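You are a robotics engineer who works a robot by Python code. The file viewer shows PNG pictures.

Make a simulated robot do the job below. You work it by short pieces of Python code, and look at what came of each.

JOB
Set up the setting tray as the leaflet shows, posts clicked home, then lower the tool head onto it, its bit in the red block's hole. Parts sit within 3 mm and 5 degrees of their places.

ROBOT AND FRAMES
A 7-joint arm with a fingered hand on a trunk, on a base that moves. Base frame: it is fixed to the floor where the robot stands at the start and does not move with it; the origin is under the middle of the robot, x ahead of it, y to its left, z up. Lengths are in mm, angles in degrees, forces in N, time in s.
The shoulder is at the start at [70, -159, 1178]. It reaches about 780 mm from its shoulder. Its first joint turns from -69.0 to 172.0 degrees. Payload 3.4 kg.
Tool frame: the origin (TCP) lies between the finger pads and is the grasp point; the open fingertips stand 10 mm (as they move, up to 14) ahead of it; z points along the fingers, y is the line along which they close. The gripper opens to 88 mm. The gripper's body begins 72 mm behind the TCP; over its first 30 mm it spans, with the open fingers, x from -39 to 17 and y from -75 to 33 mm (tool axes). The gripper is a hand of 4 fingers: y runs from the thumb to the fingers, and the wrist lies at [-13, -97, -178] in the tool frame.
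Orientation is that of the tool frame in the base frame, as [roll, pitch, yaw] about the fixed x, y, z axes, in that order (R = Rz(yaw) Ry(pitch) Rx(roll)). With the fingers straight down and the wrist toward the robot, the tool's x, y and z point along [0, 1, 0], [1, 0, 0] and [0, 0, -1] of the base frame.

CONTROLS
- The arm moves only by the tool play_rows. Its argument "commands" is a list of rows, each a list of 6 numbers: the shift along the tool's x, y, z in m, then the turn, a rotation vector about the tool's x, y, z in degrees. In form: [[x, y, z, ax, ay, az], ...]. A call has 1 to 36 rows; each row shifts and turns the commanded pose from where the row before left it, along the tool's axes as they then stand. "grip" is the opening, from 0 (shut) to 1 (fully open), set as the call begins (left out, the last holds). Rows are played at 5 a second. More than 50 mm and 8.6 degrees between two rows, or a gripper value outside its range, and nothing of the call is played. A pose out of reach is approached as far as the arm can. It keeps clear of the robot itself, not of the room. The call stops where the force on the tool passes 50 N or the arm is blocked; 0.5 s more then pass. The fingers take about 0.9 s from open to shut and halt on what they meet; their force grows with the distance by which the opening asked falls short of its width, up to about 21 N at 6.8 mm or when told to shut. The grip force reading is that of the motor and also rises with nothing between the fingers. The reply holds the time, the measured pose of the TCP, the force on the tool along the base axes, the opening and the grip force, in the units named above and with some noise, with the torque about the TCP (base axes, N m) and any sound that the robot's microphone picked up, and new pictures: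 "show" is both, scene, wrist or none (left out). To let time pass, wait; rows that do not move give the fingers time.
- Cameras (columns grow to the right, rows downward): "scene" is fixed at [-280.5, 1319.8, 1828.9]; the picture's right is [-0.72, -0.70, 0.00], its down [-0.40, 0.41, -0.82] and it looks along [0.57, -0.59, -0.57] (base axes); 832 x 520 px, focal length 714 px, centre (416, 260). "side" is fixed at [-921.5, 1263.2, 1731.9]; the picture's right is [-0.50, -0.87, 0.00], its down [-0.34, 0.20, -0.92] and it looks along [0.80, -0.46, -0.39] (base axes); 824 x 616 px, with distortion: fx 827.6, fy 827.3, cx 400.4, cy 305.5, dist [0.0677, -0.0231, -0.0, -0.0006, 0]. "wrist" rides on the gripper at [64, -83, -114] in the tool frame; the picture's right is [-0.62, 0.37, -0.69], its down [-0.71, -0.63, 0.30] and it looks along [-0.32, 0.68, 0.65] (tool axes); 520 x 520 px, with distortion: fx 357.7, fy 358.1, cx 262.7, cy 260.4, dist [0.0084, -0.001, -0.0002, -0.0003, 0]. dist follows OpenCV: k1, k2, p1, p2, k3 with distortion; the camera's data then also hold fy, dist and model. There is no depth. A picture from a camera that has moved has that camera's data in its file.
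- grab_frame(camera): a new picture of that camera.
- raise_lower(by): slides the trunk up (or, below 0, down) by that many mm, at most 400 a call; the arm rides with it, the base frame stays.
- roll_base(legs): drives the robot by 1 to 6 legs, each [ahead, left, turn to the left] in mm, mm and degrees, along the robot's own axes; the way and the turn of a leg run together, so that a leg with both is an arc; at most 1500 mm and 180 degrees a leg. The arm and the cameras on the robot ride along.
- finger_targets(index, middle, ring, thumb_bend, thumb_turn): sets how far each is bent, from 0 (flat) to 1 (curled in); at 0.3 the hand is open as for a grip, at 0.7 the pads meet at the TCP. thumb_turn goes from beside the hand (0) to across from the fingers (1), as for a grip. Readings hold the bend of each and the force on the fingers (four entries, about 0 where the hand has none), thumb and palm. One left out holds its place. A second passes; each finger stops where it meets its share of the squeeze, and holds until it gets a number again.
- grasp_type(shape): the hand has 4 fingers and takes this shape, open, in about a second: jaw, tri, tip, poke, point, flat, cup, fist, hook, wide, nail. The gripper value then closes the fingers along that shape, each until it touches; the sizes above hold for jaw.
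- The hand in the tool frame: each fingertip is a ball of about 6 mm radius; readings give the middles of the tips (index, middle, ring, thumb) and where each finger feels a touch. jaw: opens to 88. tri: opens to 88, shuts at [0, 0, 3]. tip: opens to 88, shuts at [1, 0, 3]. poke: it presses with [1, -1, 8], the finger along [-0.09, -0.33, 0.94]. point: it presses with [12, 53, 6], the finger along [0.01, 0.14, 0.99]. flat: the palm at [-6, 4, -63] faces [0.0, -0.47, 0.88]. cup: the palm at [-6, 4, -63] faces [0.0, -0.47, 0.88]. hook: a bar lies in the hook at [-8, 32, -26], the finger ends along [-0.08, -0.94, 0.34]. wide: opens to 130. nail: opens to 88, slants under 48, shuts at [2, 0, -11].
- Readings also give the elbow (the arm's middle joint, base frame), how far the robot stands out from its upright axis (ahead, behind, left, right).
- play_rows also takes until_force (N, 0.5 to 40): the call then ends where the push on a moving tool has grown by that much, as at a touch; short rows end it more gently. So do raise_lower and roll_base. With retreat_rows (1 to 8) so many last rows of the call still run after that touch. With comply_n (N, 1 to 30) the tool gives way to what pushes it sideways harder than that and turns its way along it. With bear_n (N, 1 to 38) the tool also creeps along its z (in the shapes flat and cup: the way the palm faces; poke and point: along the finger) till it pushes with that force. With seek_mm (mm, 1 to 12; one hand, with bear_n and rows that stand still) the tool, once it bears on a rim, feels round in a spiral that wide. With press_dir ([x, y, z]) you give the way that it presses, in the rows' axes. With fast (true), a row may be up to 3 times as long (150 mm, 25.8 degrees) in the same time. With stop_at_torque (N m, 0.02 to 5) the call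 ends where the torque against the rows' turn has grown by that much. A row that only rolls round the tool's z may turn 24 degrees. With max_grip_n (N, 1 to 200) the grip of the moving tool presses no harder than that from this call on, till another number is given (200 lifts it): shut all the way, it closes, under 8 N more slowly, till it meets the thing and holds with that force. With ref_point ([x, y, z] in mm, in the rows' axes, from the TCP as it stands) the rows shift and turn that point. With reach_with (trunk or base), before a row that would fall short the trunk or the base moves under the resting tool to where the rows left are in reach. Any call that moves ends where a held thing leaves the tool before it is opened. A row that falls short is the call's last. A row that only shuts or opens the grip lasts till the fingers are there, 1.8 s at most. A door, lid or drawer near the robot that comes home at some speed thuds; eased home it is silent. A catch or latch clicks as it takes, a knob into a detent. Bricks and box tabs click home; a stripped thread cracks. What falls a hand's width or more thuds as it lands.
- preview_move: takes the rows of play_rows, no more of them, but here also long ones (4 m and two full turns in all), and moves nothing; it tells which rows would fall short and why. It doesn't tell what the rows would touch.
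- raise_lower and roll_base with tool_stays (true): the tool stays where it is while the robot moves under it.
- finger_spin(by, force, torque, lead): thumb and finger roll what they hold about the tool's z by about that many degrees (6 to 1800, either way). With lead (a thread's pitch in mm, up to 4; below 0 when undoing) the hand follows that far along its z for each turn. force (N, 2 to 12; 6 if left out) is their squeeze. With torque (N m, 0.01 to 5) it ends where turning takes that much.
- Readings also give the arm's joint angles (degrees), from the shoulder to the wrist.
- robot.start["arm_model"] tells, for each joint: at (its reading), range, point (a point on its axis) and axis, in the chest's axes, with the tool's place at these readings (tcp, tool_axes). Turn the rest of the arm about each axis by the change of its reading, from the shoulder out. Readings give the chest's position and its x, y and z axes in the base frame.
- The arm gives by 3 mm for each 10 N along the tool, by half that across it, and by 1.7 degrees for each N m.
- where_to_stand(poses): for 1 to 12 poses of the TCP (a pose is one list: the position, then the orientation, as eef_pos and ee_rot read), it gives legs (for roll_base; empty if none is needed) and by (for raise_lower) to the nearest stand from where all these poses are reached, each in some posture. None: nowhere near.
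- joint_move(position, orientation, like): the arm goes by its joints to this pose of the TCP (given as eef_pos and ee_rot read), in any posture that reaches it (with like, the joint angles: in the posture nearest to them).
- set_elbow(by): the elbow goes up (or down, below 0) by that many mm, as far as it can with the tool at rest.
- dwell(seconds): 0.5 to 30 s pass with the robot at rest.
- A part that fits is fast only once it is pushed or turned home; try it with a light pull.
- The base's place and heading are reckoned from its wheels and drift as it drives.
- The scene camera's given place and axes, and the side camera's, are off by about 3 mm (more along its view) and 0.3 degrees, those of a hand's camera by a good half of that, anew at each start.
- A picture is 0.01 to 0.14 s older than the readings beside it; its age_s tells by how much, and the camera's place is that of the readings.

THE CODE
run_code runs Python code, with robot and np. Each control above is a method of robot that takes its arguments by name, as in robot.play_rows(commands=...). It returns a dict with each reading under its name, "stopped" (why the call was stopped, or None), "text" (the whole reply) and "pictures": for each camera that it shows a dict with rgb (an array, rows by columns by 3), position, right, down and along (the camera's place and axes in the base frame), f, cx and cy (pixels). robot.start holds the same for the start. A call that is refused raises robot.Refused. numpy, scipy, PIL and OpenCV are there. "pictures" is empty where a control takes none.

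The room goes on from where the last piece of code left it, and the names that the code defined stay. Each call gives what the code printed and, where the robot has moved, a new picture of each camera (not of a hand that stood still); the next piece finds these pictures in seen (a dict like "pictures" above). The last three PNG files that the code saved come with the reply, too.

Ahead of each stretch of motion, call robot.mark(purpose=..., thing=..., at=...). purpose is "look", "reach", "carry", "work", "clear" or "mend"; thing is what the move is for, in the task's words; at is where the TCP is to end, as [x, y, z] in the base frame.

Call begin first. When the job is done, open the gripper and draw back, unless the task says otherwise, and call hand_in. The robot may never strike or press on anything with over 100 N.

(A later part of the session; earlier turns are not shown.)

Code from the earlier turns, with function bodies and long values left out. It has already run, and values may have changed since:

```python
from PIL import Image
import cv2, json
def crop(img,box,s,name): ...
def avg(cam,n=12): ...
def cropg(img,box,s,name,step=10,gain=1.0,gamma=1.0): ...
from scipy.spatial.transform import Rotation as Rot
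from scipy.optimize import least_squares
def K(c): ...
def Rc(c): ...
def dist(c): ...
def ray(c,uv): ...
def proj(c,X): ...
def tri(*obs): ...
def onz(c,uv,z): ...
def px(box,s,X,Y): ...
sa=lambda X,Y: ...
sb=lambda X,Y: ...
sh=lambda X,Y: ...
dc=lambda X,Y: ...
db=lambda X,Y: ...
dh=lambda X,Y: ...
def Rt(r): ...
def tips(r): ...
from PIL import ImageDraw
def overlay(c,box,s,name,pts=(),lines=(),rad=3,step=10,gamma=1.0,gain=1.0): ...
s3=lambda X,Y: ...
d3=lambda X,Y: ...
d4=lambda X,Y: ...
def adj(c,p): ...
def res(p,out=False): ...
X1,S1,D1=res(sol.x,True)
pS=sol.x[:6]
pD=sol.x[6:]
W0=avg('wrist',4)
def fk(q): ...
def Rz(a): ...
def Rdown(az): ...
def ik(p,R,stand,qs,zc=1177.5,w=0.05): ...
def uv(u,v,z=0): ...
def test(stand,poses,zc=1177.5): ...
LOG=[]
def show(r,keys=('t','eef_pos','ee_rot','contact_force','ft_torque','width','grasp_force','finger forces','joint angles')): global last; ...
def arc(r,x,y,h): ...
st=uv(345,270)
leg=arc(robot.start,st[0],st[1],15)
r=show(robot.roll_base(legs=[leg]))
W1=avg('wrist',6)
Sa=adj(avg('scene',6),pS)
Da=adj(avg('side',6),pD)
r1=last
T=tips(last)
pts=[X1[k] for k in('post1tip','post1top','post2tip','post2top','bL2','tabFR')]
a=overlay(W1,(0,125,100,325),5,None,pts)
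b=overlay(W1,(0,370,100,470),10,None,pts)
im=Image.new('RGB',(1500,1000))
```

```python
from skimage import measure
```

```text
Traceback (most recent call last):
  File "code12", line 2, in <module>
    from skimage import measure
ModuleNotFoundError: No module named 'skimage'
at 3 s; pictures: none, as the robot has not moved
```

```python
from scipy.spatial import ConvexHull
from scipy import ndimage as ndi
def blue(img):
    a=img.astype(float); return (a[...,2]-(a[...,0]+a[...,1])/2)
def contour(score,thr,seed,up=6,win=90):
    x0,y0=max(0,int(seed[0])-win),max(0,int(seed[1])-win); sub=score[y0:int(seed[1])+win,x0:int(seed[0])+win].astype(np.float32)
    big=cv2.resize(sub,None,fx=up,fy=up,interpolation=cv2.INTER_CUBIC)>thr
    cs,_=cv2.findContours(big.astype(np.uint8),cv2.RETR_EXTERNAL,cv2.CHAIN_APPROX_NONE)
    s=((seed[0]-x0+.5)*up,(seed[1]-y0+.5)*up)
    cs=[c for c in cs if len(c)>40]
    c=max(cs,key=lambda c:cv2.pointPolygonTest(c,s,True))
    return ((c[::up,0]+.5)/up-.5+[x0,y0])
def sd_poly(P,poly):
    h=ConvexHull(poly); return (P@h.equations[:,:2].T+h.equations[:,2]).max(1)
ang=np.linspace(0,2*np.pi,72,endpoint=False)
def circ(c,r,ax=(0,0,1)):
    ax=np.array(ax,float); ax/=np.linalg.norm(ax); a=np.cross(ax,[0,1,0]); a/=np.linalg.norm(a); b=np.cross(ax,a)
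    return np.array(c)+r*(np.outer(np.cos(ang),a)+np.outer(np.sin(ang),b))
def cylpts(x,y,z0,h,r,ax=(0,0,1)):
    ax=np.array(ax,float); ax/=np.linalg.norm(ax); return np.r_[circ([x,y,z0],r,ax),circ(np.array([x,y,z0])+h*ax,r,ax)]
def drawc(c,box,s,name,conts=(),lines=(),pts=(),gamma=1.0,gain=1.0,step=10):
    im=overlay(c,box,s,None,pts,lines,gamma=gamma,gain=gain,step=step); d=ImageDraw.Draw(im)
    for C in conts:
        for p in (C-box[:2]+.5)*s: d.point([p[0],p[1]],fill=(255,0,0)); d.point([p[0]+1,p[1]],fill=(255,0,0))
    if name: im.save(name)
    return im
bl=blue(W1['rgb']); print(bl[425,20:85:3].round())
C1=contour(bl,25,(45,425)); C2=contour(bl,25,(28,168),win=30)
for C,g in((C1,[872,100]),(C2,[995,332])):
    f=lambda p:sd_poly(C,proj(W1,cylpts(p[0],p[1],853,p[2],p[3])))
    s=least_squares(f,g+[51,12],loss='soft_l1',f_scale=.3); print(s.x,np.std(s.fun))
    if C is C1: pp1=s.x
    else: pp2=s.x
a=drawc(W1,(0,125,80,205),10,None,[C2],[circ([*pp2[:2],853],pp2[3]),circ([*pp2[:2],853+pp2[2]],pp2[3])]); b=drawc(W1,(10,385,90,465),10,None,[C1],[circ([*pp1[:2],853],pp1[3]),circ([*pp1[:2],853+pp1[2]],pp1[3])])
def side_by(ims,name):
    im=Image.new('RGB',(sum(i.width for i in ims),max(i.height for i in ims))); x=0
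    for i in ims: im.paste(i,(x,0)); x+=i.width
    im.save(name)
side_by([a,b],'a.png')
```

```text
[  3.   3.  22.  56.  62.  68.  71.  80. 107. 112. 100.  56.  32.  34.  34.  36.  47.  92.  86.  12.   4.   4.]
[875.31  98.43  48.93  13.64] 0.25892846889738813
[998.5  332.14  50.53  13.64] 0.21521300593235773
at 3 s; pictures: a.png
```

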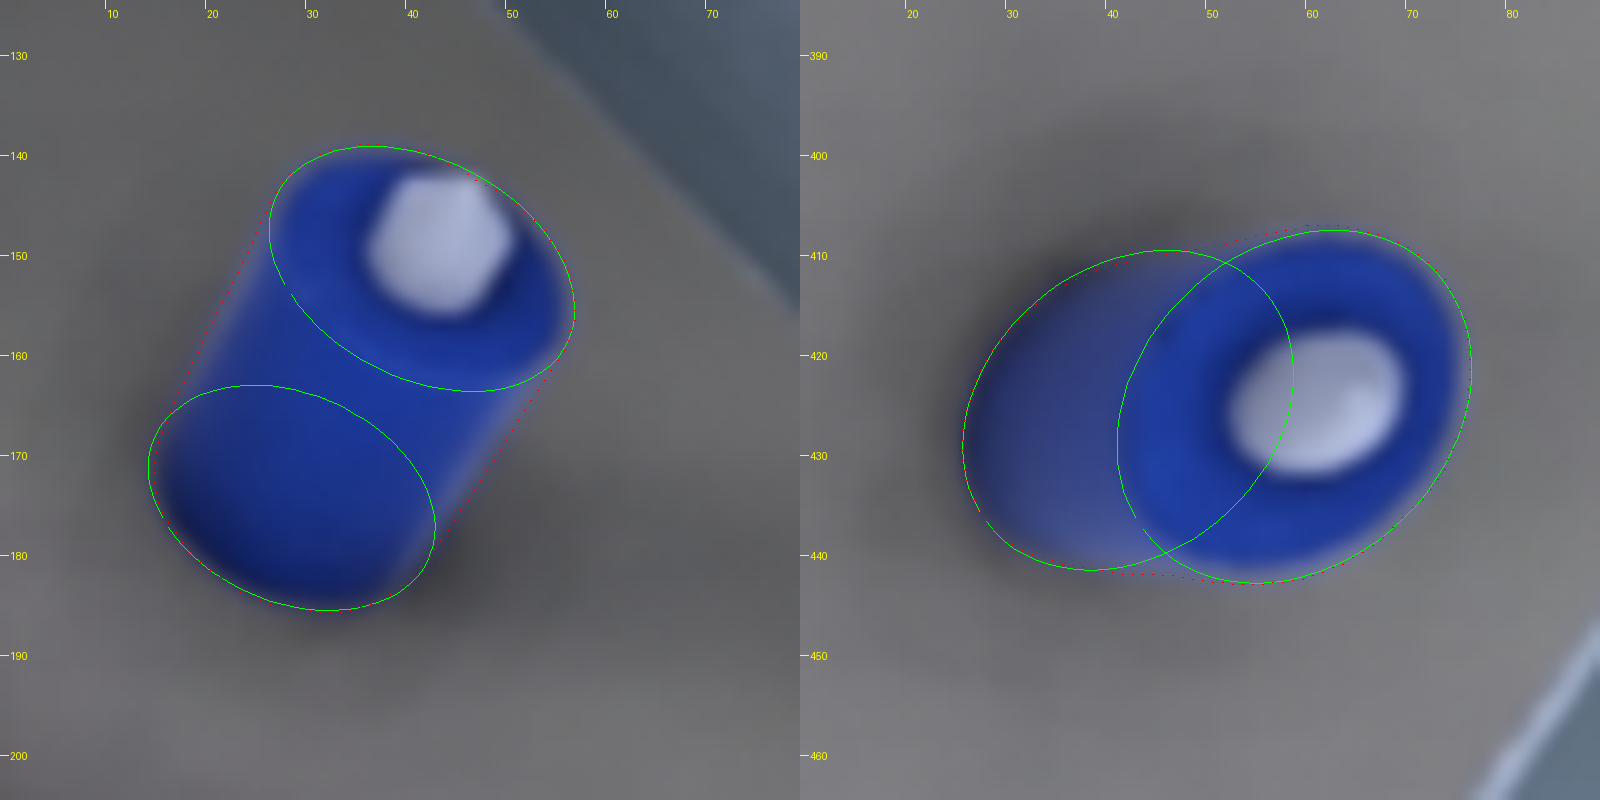

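```python
from scipy.interpolate import PchipInterpolator, CubicSpline
from scipy.spatial.transform import Slerp
def pose(r=None):
    r=r or last; return np.array(r['eef_pos'],float),Rt(r)
def torows(p0,R0,seq):
    rows=[]; p,R=np.array(p0,float),R0
    for p2,R2 in seq:
        rows.append([float(x) for x in np.r_[R.T@(np.array(p2)-p)/1000,Rot.from_matrix(R.T@R2).as_rotvec(degrees=True)]]); p,R=np.array(p2,float),R2
    return rows
def path(wps,step=38,rstep=6.5,blend=40,start=None,ease=True):
    # smooth path through corner points (rounded), eased at both ends
    p0,R0=start or pose(); Pw=[p0]+[np.array(w[0],float) for w in wps]; Rw=[R0]+[w[1] for w in wps]
    L=[max(np.linalg.norm(Pw[i+1]-Pw[i]),np.degrees(Rot.from_matrix(Rw[i].T@Rw[i+1]).magnitude())*step/rstep,1e-3) for i in range(len(wps))]
    s=np.r_[0,np.cumsum(L)]; n=max(200,int(s[-1])); ss=np.linspace(0,s[-1],n); ds=ss[1]
    rv=np.array([Rot.from_matrix(R@R0.T).as_rotvec() for R in Rw]); D=np.c_[np.array(Pw),rv]
    Y=np.array([np.interp(ss,s,D[:,k]) for k in range(6)]).T
    w=int(min(blend/ds,n//2-2))
    if w>1 and len(wps)>1:
        E=np.r_[2*Y[0]-Y[w:0:-1],Y,2*Y[-1]-Y[-2:-w-2:-1]]; k=np.bartlett(2*w+1); k/=k.sum()
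        Y=np.array([np.convolve(E[:,j],k,'valid') for j in range(6)]).T
    d=np.maximum(np.linalg.norm(np.diff(Y[:,:3],axis=0),axis=1),np.degrees(np.linalg.norm(np.diff(Y[:,3:],axis=0),axis=1))*step/rstep)+1e-9; c=np.r_[0,np.cumsum(d)]
    N=1
    while True:
        wv=np.minimum(1,np.minimum(np.arange(1,N+1),np.arange(N,0,-1))/2.5) if ease else np.ones(N)
        if wv.sum()*step>=c[-1]: break
        N+=1
    t=np.cumsum(wv)/wv.sum()*c[-1]
    Q=np.array([np.interp(t,c,Y[:,k]) for k in range(6)]).T
    seq=[(q[:3],Rot.from_rotvec(q[3:]).as_matrix()@R0) for q in Q]
    return torows(p0,R0,seq),seq
def go(wps,grip=None,step=38,rstep=6.5,blend=40,start=None,ease=True,**kw):
    rows,seq=path(wps,step,rstep,blend,start,ease)
    if grip is not None: kw['grip']=grip
    return show(robot.play_rows(commands=rows,**kw))
def prev(wps,**k):
    rows,seq=path(wps,**k); print(len(rows),'rows',robot.preview_move(commands=rows)['text'])
    return seq
prev([([875.3,98.4,950],Rdown(15)),([875.3,98.4,885],Rdown(15))])
robot.mark(purpose='reach',thing='first blue post',at=[875,98,888])
r=show(robot.grasp_type(shape='tri')); print(r['fingertips'],r['bend'])
r=go([([875.3,98.4,950],Rdown(15))],grip=0.62); print(r['fingertips'],r['bend'],r['trunk travel left (down, up)'])
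```

```text
9 rows every row is in reach
fingertips at the last pose, as now bent (base frame): [[922.0, 118.0, 883.0], [926.0, 105.0, 882.0], [930.0, 91.0, 885.0], [828.0, 87.0, 884.0]]
stopped: None | t=3.7 eef_pos=[894.8, 134.3, 1149.9] ee_rot=[-179.9, -0.1, 105.3] contact_force=[1.0, -0.1, -0.3] ft_torque=[-0.01, 0.02, -0.03] width=86.2 grasp_force=0.2 finger forces=[0.0, 0.1, 0.0, 0.0, 0.0, 0.0] joint angles=[158.7, 31.7, -10.0, 78.8, -11.4, -38.5, -23.4]
[[6.5, 49.6, 2.3], [-6.8, 49.8, 3.5], [-20.0, -6.1, -40.8], [0.7, -49.8, 0.5]] [0.31, 0.3, 0.91, 0.3, 0.97]
stopped: None | t=6.4 eef_pos=[874.3, 98.3, 951.2] ee_rot=[180.0, -0.1, 105.3] contact_force=[0.3, 0.3, -1.1] ft_torque=[-0.01, 0.02, 0.02] width=54.6 grasp_force=0.1 finger forces=[0.0, 0.0, 0.0, 0.0, 0.0, 0.0] joint angles=[143.5, 47.8, -8.8, 88.7, -15.9, -12.8, -32.8]
   > joints allow a turn about the tool's z of: [150.0, -80.0]
[[7.4, 33.5, 4.3], [-7.3, 32.9, 3.4], [-21.1, -6.1, -46.6], [0.3, -33.8, 3.6]] [0.45, 0.45, 0.95, 0.45, 0.99] [-800.0, 40.0]
at 6 s; pictures: scene, wrist, side
```

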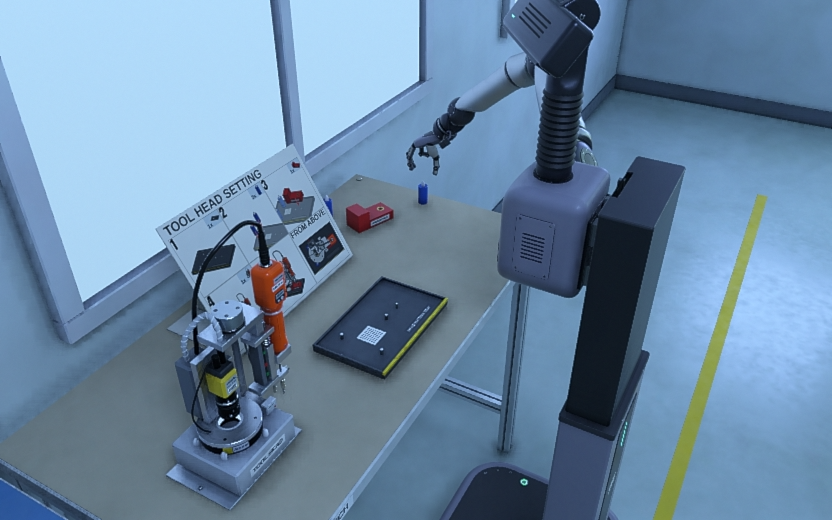

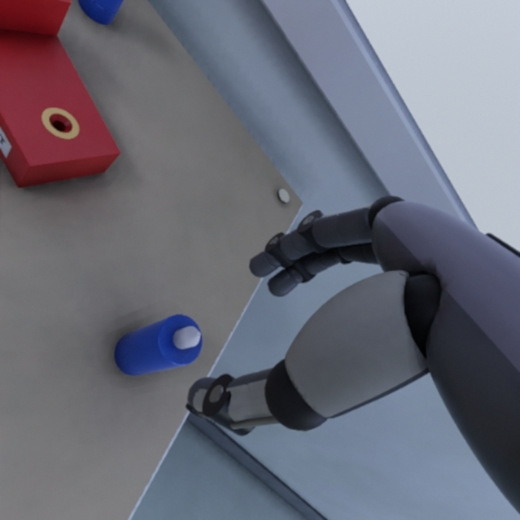

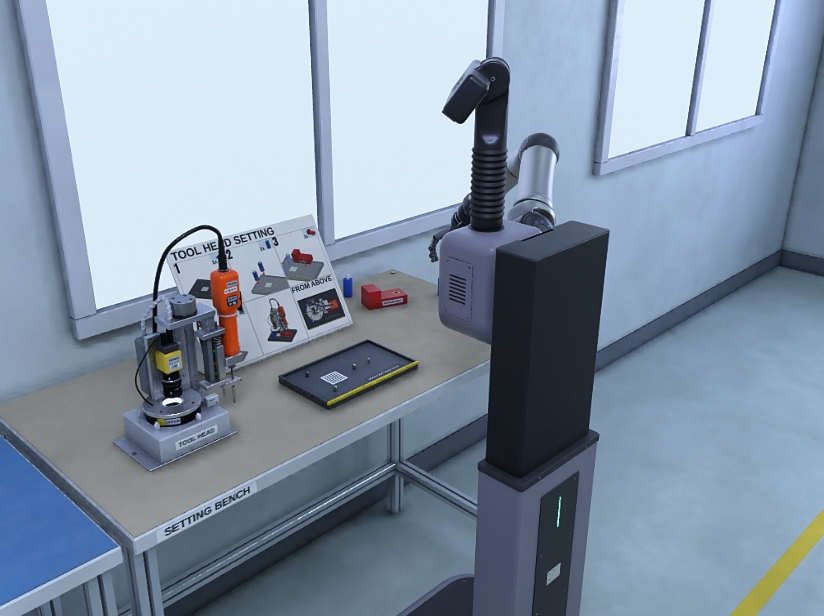

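```python
def avg(cam,n=8):
    fr=[robot.grab_frame(camera=cam)['pictures'][cam] for i in range(n)]
    c=dict(fr[-1]); c['rgb']=np.clip(np.mean([f['rgb'].astype(float) for f in fr],0)+.5,0,255).astype(np.uint8)
    for k in('position','right','down','along'): c[k]=np.mean([f[k] for f in fr],0)
    c['sd']=np.std([f['position'] for f in fr],0)
    return c
W2=avg('wrist'); r2=last; print(W2['position'],W2['sd'],seen['wrist']['position'])
p,R=pose(); print('cam in tool',R.T@(W2['position']-p),(Rc(W2)@R).round(4).tolist())
p,R=pose(r1); print('cam in tool',R.T@(W1['position']-p),(Rc(W1)@R).round(4).tolist())
print(robot.grab_frame(camera='wrist').keys())
bl=blue(W2['rgb']); print(bl[325:385:2,145])
C1b=contour(bl,35,(145,350),win=70); C1b=C1b[np.linalg.norm(C1b-[200,337],axis=1)>10]
C1=contour(blue(W1['rgb']),35,(45,425))
f=lambda p:sd_poly(C1b,proj(W2,cylpts(p[0],p[1],853,p[2],p[3])))
s=least_squares(f,[875,98,50,13],loss='soft_l1',f_scale=.3); print(s.x,np.std(s.fun))
f=lambda p:np.r_[sd_poly(C1b,proj(W2,cylpts(*p))),sd_poly(C1,proj(W1,cylpts(*p)))]
s=least_squares(f,[875,98,853,50,13],loss='soft_l1',f_scale=.3); print(s.x,np.std(s.fun)); q=s.x
a=drawc(W2,(105,300,215,390),8,'a.png',[C1b],[circ(q[:3],q[4]),circ([*q[:2],q[2]+q[3]],q[4])])
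cropg(W2['rgb'],(0,0,140,200),6,'b.png',10,gamma=.8)
```

```text
[ 778.1  137.7 1066.4] [0. 0. 0.] [ 778.1  137.7 1066.4]
cam in tool [  63.59  -82.39 -115.09] [[-0.619, 0.3707, -0.6924], [-0.7162, -0.6282, 0.3039], [-0.3223, 0.684, 0.6544]]
cam in tool [  63.85  -84.14 -115.28] [[-0.619, 0.3698, -0.6929], [-0.7157, -0.6288, 0.3038], [-0.3233, 0.684, 0.6539]]
dict_keys(['stopped', 'text', 'taken', 'pictures'])
[20.5 48.  64.5 70.5 74.  76.  79.5 82.5 83.5 84.5 84.  84.  83.5 83.5 84.  84.5 85.5 86.  86.  88.  88.  86.5 82.5 73.5 46.5 13.5  4.   3.5  4.
  4. ]
[876.98  99.99  50.64  13.19] 0.30639573382614876
[873.57 101.19 860.38  49.09  12.72] 0.8588874192911287
at 6 s; pictures: a.png, b.png
```

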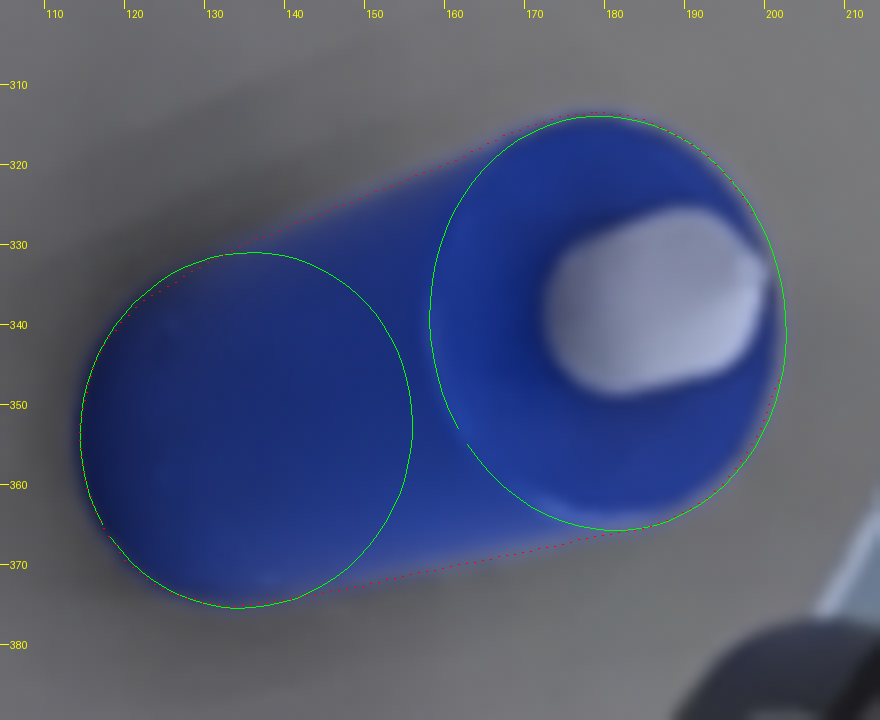

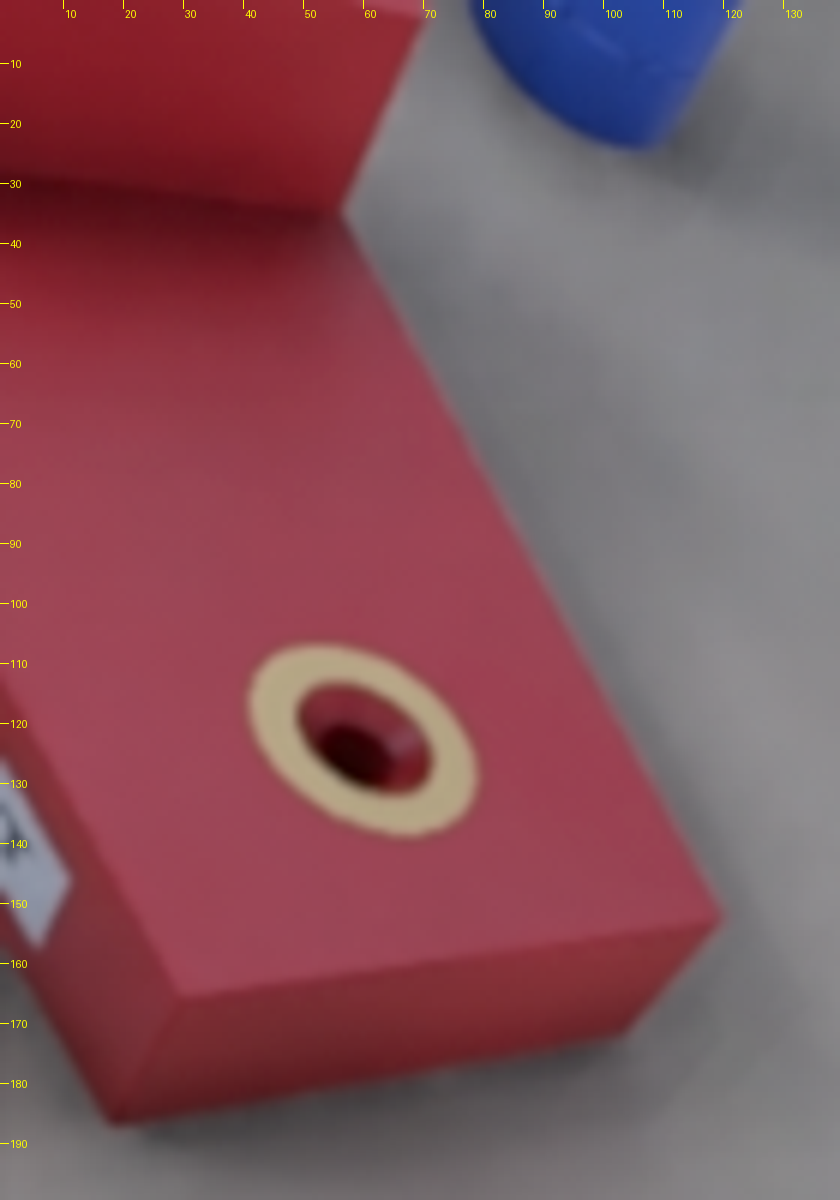

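```python
CT=np.array([63.9,-83.0,-114.5]); CR=(Rc(W2)@pose(r2)[1]+Rc(W1)@pose(r1)[1]+Rc(W0)@pose(robot.start)[1])/3
u_,s_,v_=np.linalg.svd(CR); CR=u_@v_
OFF=[]
def cpose(c=None):
    c=c or robot.grab_frame(camera='wrist')['pictures']['wrist']
    R=Rc(c).T@CR; return np.array(c['position'])-R@CT,R
def note_off():
    c=robot.grab_frame(camera='wrist')['pictures']['wrist']; p,R=pose(); OFF.append((R.T@(c['position']-p),Rc(c)@R))
    p2,R2=cpose(c); print('   cam-derived tcp',p2,Rot.from_matrix(R2).as_euler('xyz',degrees=True))
for c,r in((W0,robot.start),(W1,r1),(W2,r2)):
    p,R=pose(r); OFF.append((R.T@(c['position']-p),Rc(c)@R)); print(cpose(c)[0],p)
r=go([([876.6,99.8,884],Rdown(15))],grip=0.5,step=22,start=cpose()); note_off(); print(r['fingertips'])
W3=avg('wrist',4)
bl=blue(W3['rgb'])
overlay(W3,(150,250,300,420),6,'a.png',tips(last),[circ([877,100,853],13),circ([877,100,903],13)])
```

```text
[ 554.33 -385.07 1150.03] [ 553.7 -385.3 1150.7]
[ 892.63  131.77 1151.39] [ 893.7  132.1 1150.6]
[874.97  98.32 951.74] [874.3  98.3 951.2]
stopped: None | t=7.9 eef_pos=[876.6, 99.3, 883.1] ee_rot=[-180.0, 0.2, 104.8] contact_force=[-0.1, 0.1, 0.3] ft_torque=[0.01, -0.02, 0.01] width=43.2 grasp_force=0.1 finger forces=[0.0, 0.0, 0.0, 0.1, 0.1, 0.0] joint angles=[129.2, 51.8, -0.2, 84.8, -16.6, -6.4, -35.0]
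   > joints allow a turn about the tool's z of: [140.0, -70.0]
   cam-derived tcp [875.67  99.64 882.82] [179.99   0.18 104.78]
[[7.3, 28.0, 3.3], [-7.2, 27.1, 2.7], [-20.7, -6.3, -46.0], [0.0, -28.7, 2.9]]
at 8 s; pictures: scene, wrist, side, a.png
```

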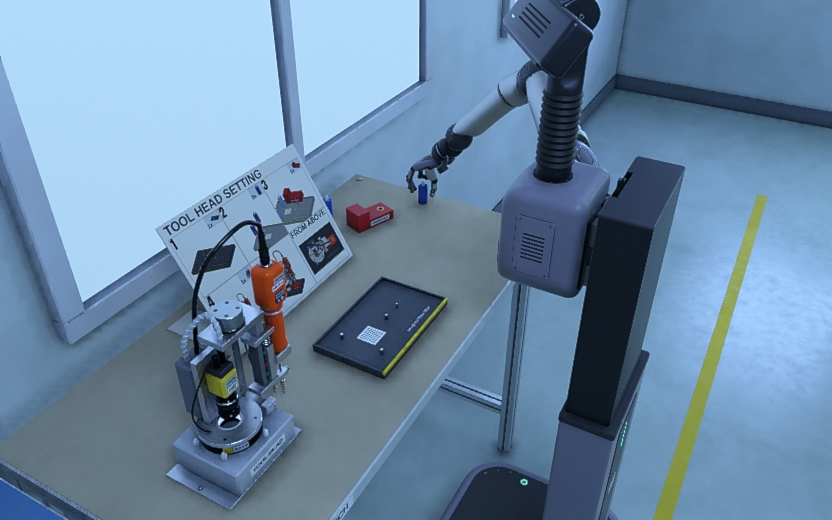

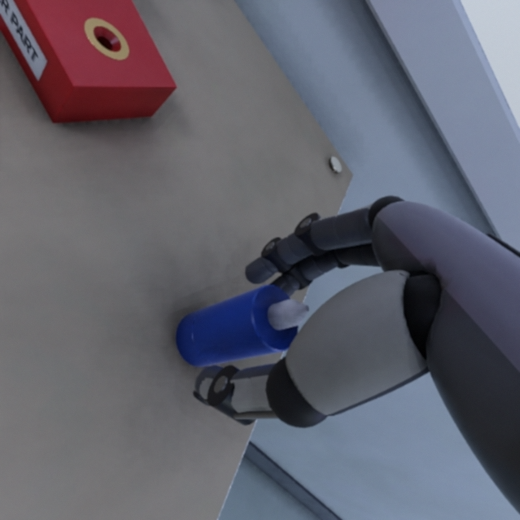

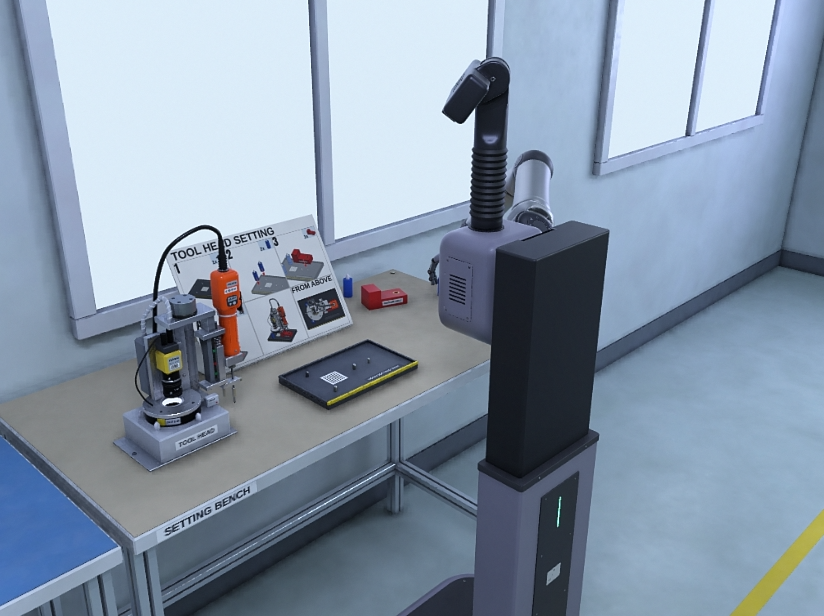

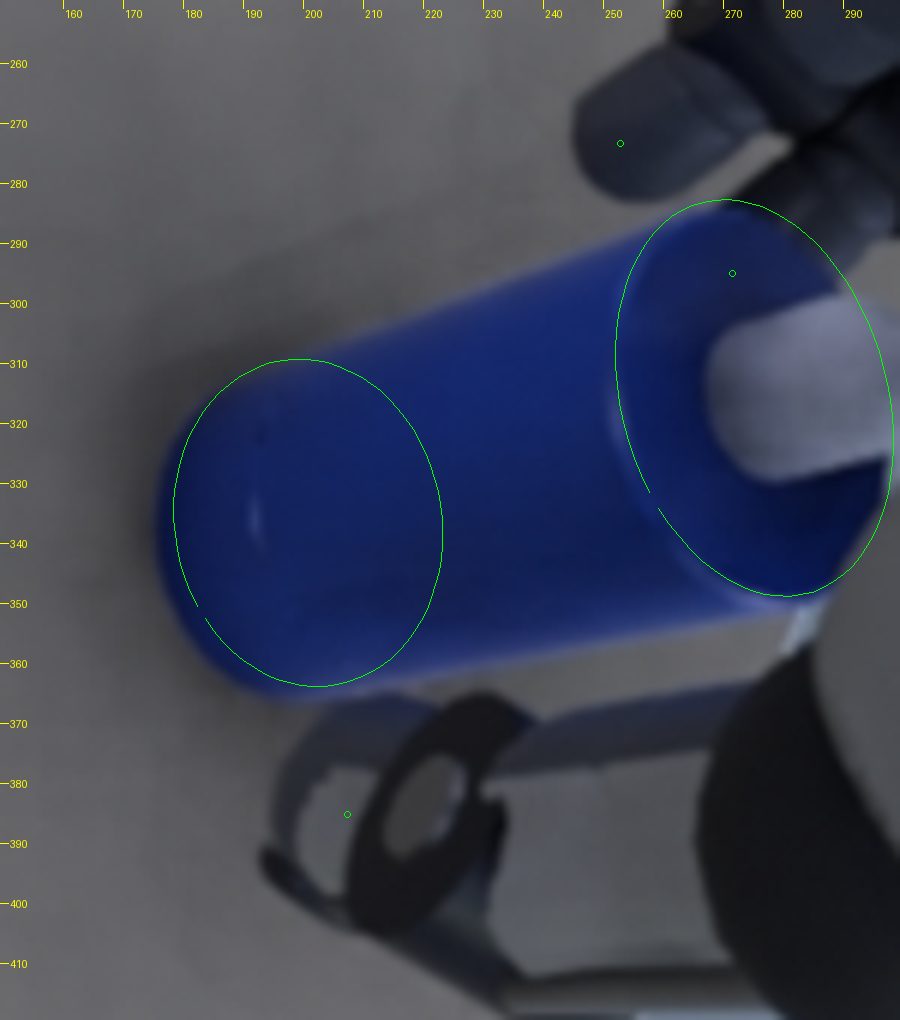

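```python
r3=last
r=show(robot.play_rows(commands=[[0]*6],grip=0.0)); note_off(); print(r['text'])
W4=avg('wrist',4)
overlay(W4,(150,250,330,420),6,'a.png',tips(last),[circ([877,100,853],13),circ([877,100,903],13)],gamma=.8)
```

```text
stopped: None | t=9.6 eef_pos=[876.6, 99.4, 882.8] ee_rot=[-180.0, 0.2, 104.8] contact_force=[0.8, -0.8, 0.5] ft_torque=[0.03, 0.01, -0.01] width=19.5 grasp_force=15.2 finger forces=[6.0, 4.4, 0.1, 0.1, 10.3, 0.0] joint angles=[129.2, 51.8, -0.2, 84.8, -16.7, -6.4, -35.0]
   > mean force: [0.02, 0.27, -0.04]
   > joints allow a turn about the tool's z of: [140.0, -70.0]
   cam-derived tcp [875.68  99.65 882.52] [179.99   0.19 104.79]
t: 9.6
eef_pos: [876.6, 99.4, 882.8]
ee_rot: [-180.0, 0.2, 104.8]
contact_force: [0.8, -0.8, 0.5]
mean force: [0.02, 0.27, -0.04]
ft_torque: [0.03, 0.01, -0.01]
width: 19.5
grasp_force: 15.2
shape: tri
bend: [0.63, 0.65, 0.96, 0.59, 1.0]
finger forces: [6.0, 4.4, 0.1, 0.1, 10.3, 0.0]
fingertips: [[8.1, 12.7, 3.0], [-7.1, 11.8, 3.0], [-21.0, -5.4, -47.5], [-0.2, -18.9, 2.2]]
touch: [[6.3, 9.8, 2.5], [-5.1, 8.8, 2.4], -, [0.4, -14.7, 2.5]]
joint angles: [129.2, 51.8, -0.2, 84.8, -16.7, -6.4, -35.0]
elbow: [574.8, 52.0, 1265.2]
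joints allow a turn about the tool's z of: [140.0, -70.0]
trunk travel left (down, up): [-800.0, 40.0]
robot x, y, heading: [261.5, 358.5, 15.1]
stands out: [573.0, 250.0, 258.0, 474.0]
chest position: [259.0, 355.8, 1177.5]
chest axes: [[0.9639, 0.2663, -0.0006], [-0.2663, 0.9639, 0.0018], [0.0011, -0.0016, 1.0]]
at 10 s; pictures: scene, wrist, side, a.png
```

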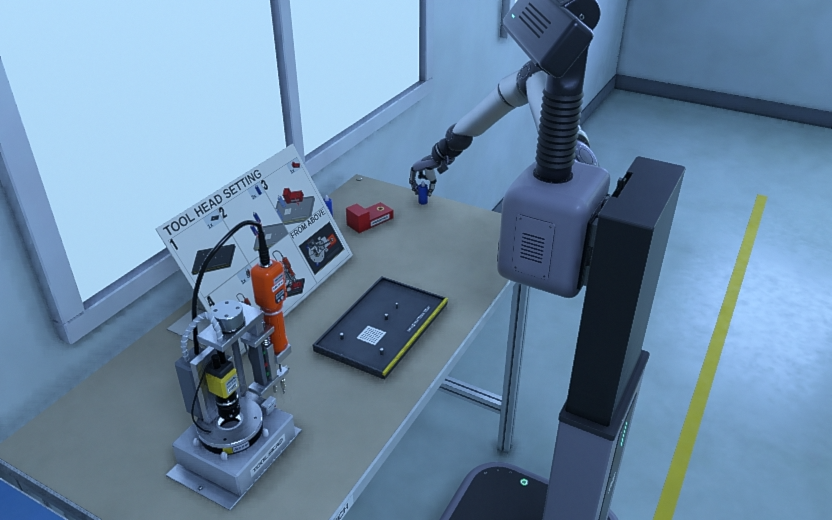

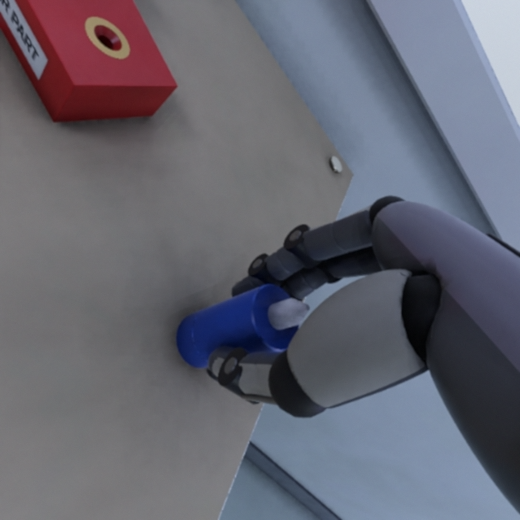

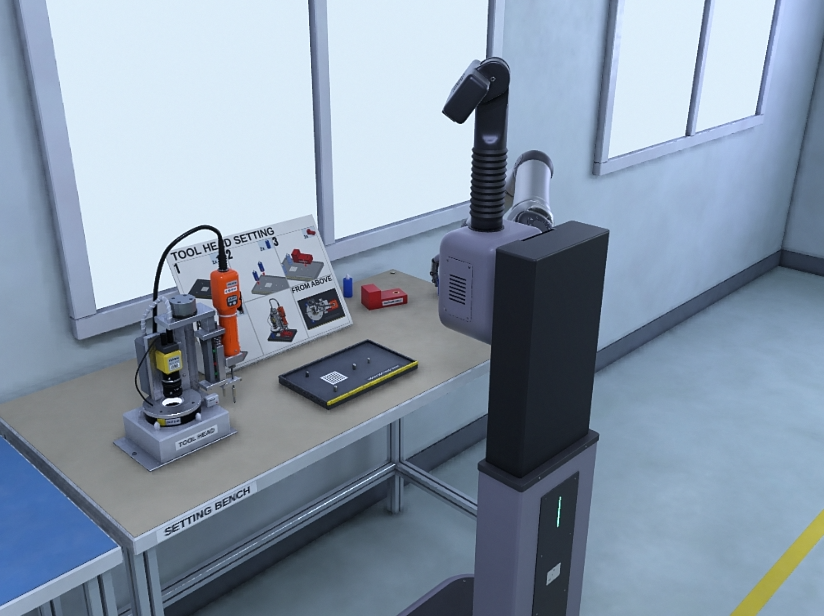

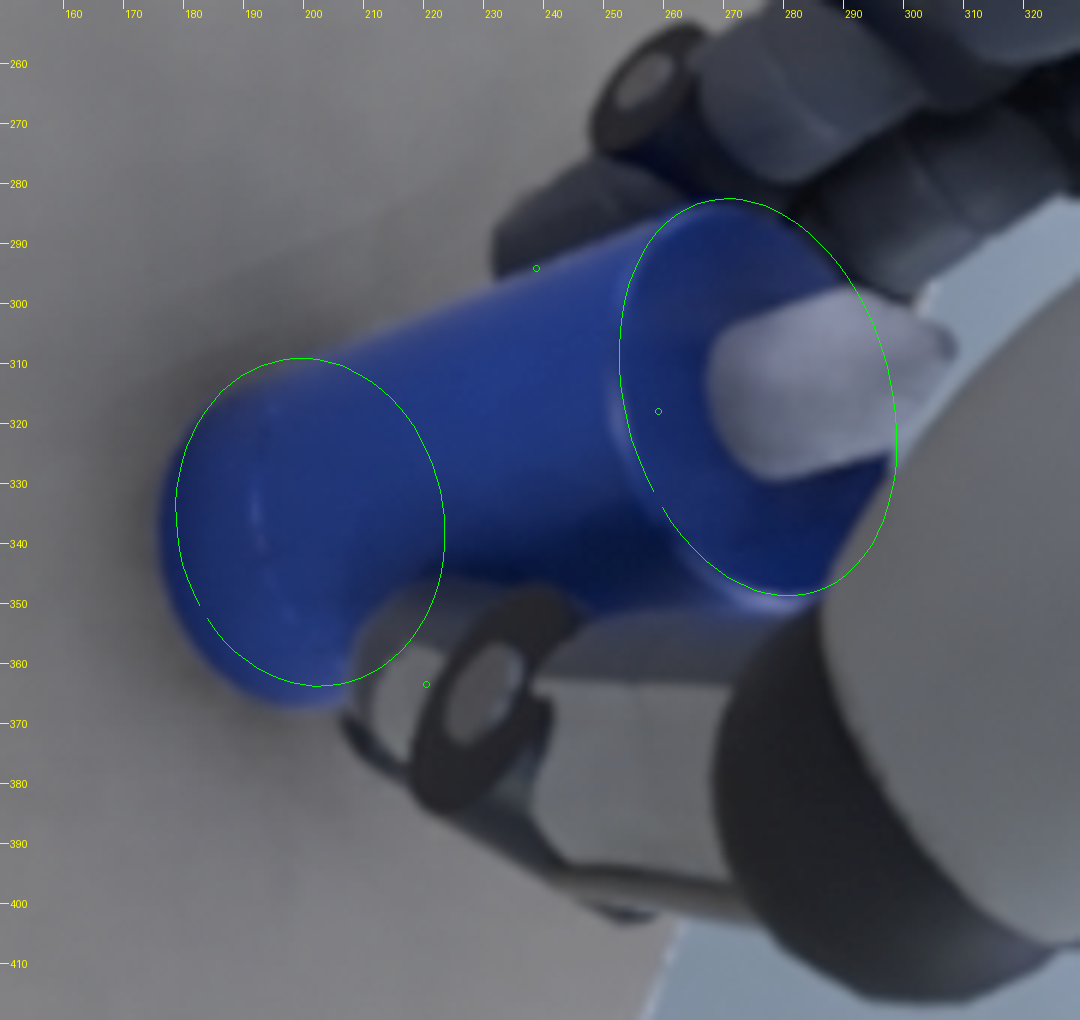

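```python
r4=last
wp=[([876,100,945],Rdown(15)),([660,520,965],Rdown(38)),([602,629,935],Rdown(42))]
seq=prev(wp)
robot.mark(purpose='carry',thing='first blue post',at=[602,629,895])
r=go(wp,blend=45,start=cpose()); note_off(); print(r['fingertips'],r.get('touch'),r['trunk travel left (down, up)'],r['elbow'])
W5=avg('wrist',6); r5=last
```

```text
19 rows every row is in reach
fingertips at the last pose, as now bent (base frame): [[607.0, 645.0, 933.0], [616.0, 633.0, 933.0], [612.0, 610.0, 984.0], [589.0, 617.0, 934.0]]
stopped: None | t=15.5 eef_pos=[604.9, 630.0, 934.8] ee_rot=[179.9, 0.0, 131.7] contact_force=[0.6, 0.4, -0.9] ft_torque=[-0.01, 0.01, -0.01] width=13.1 grasp_force=21.0 finger forces=[16.8, 10.2, 0.0, 0.1, 20.6, 0.0] joint angles=[128.4, -12.1, 48.6, 108.8, 64.4, 36.8, -67.3]
   > joints allow a turn about the tool's z of: [20.0, -120.0]
   cam-derived tcp [602.86 629.36 935.37] [179.88  -0.01 131.64]
[[9.0, 12.1, 3.8], [-6.5, 11.1, 3.0], [-21.1, -3.7, -54.4], [1.5, -17.7, 2.5]] [[7.1, 10.3, 4.2], [-3.9, 9.1, 6.0], None, [0.7, -14.2, 1.9]] [-800.0, 40.0] [563.7, 361.2, 1328.2]
at 16 s; pictures: scene, wrist, side
```

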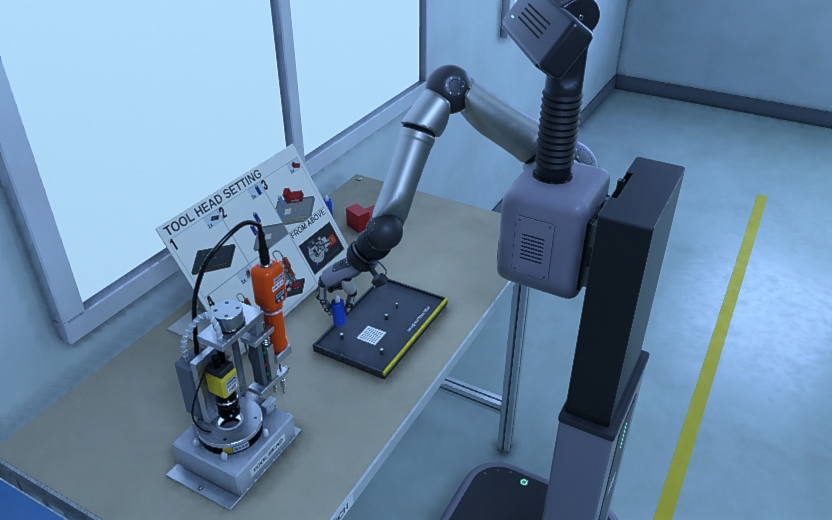

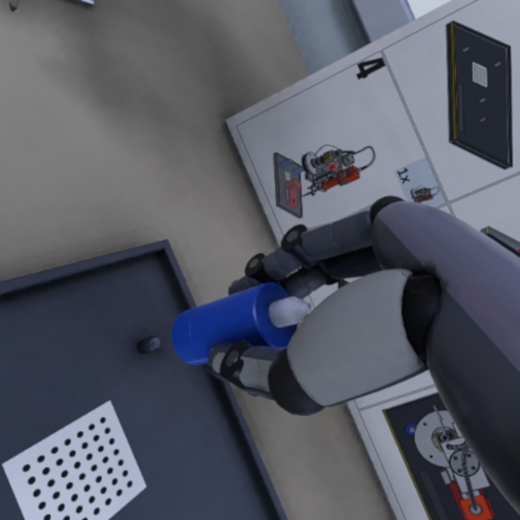

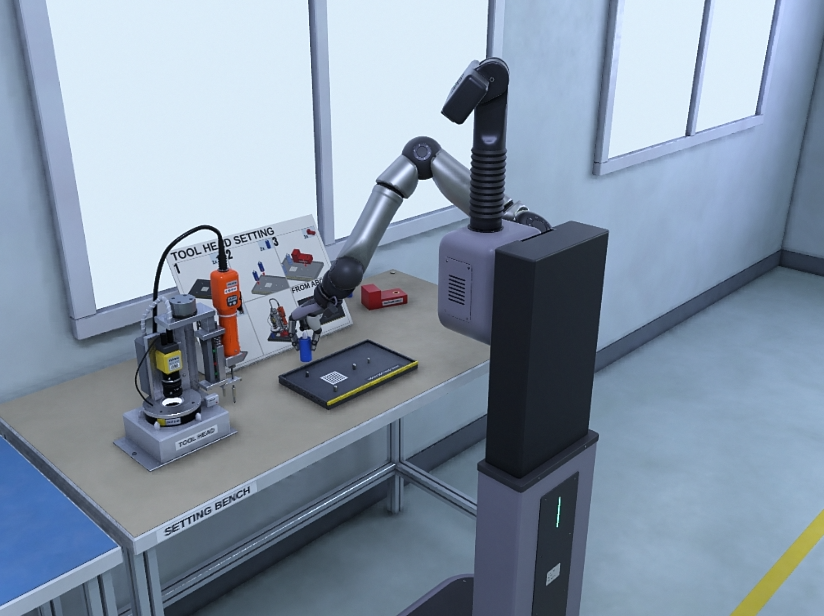

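```python
S5=adj(avg('scene',8),pS); D5=adj(avg('side',8),pD)
cropg(W5['rgb'],(125,265,325,385),7,'a.png',10,gamma=.7)
side_by([cropg(S5['rgb'],(320,285,360,350),14,None,5,gamma=.8),cropg(D5['rgb'],(285,325,330,390),14,None,5,gamma=.8)],'b.png')
cropg(W5['rgb'],(0,225,300,520),4,'c.png',20,gamma=.7)
```

```text
at 16 s; pictures: a.png, b.png, c.png
```

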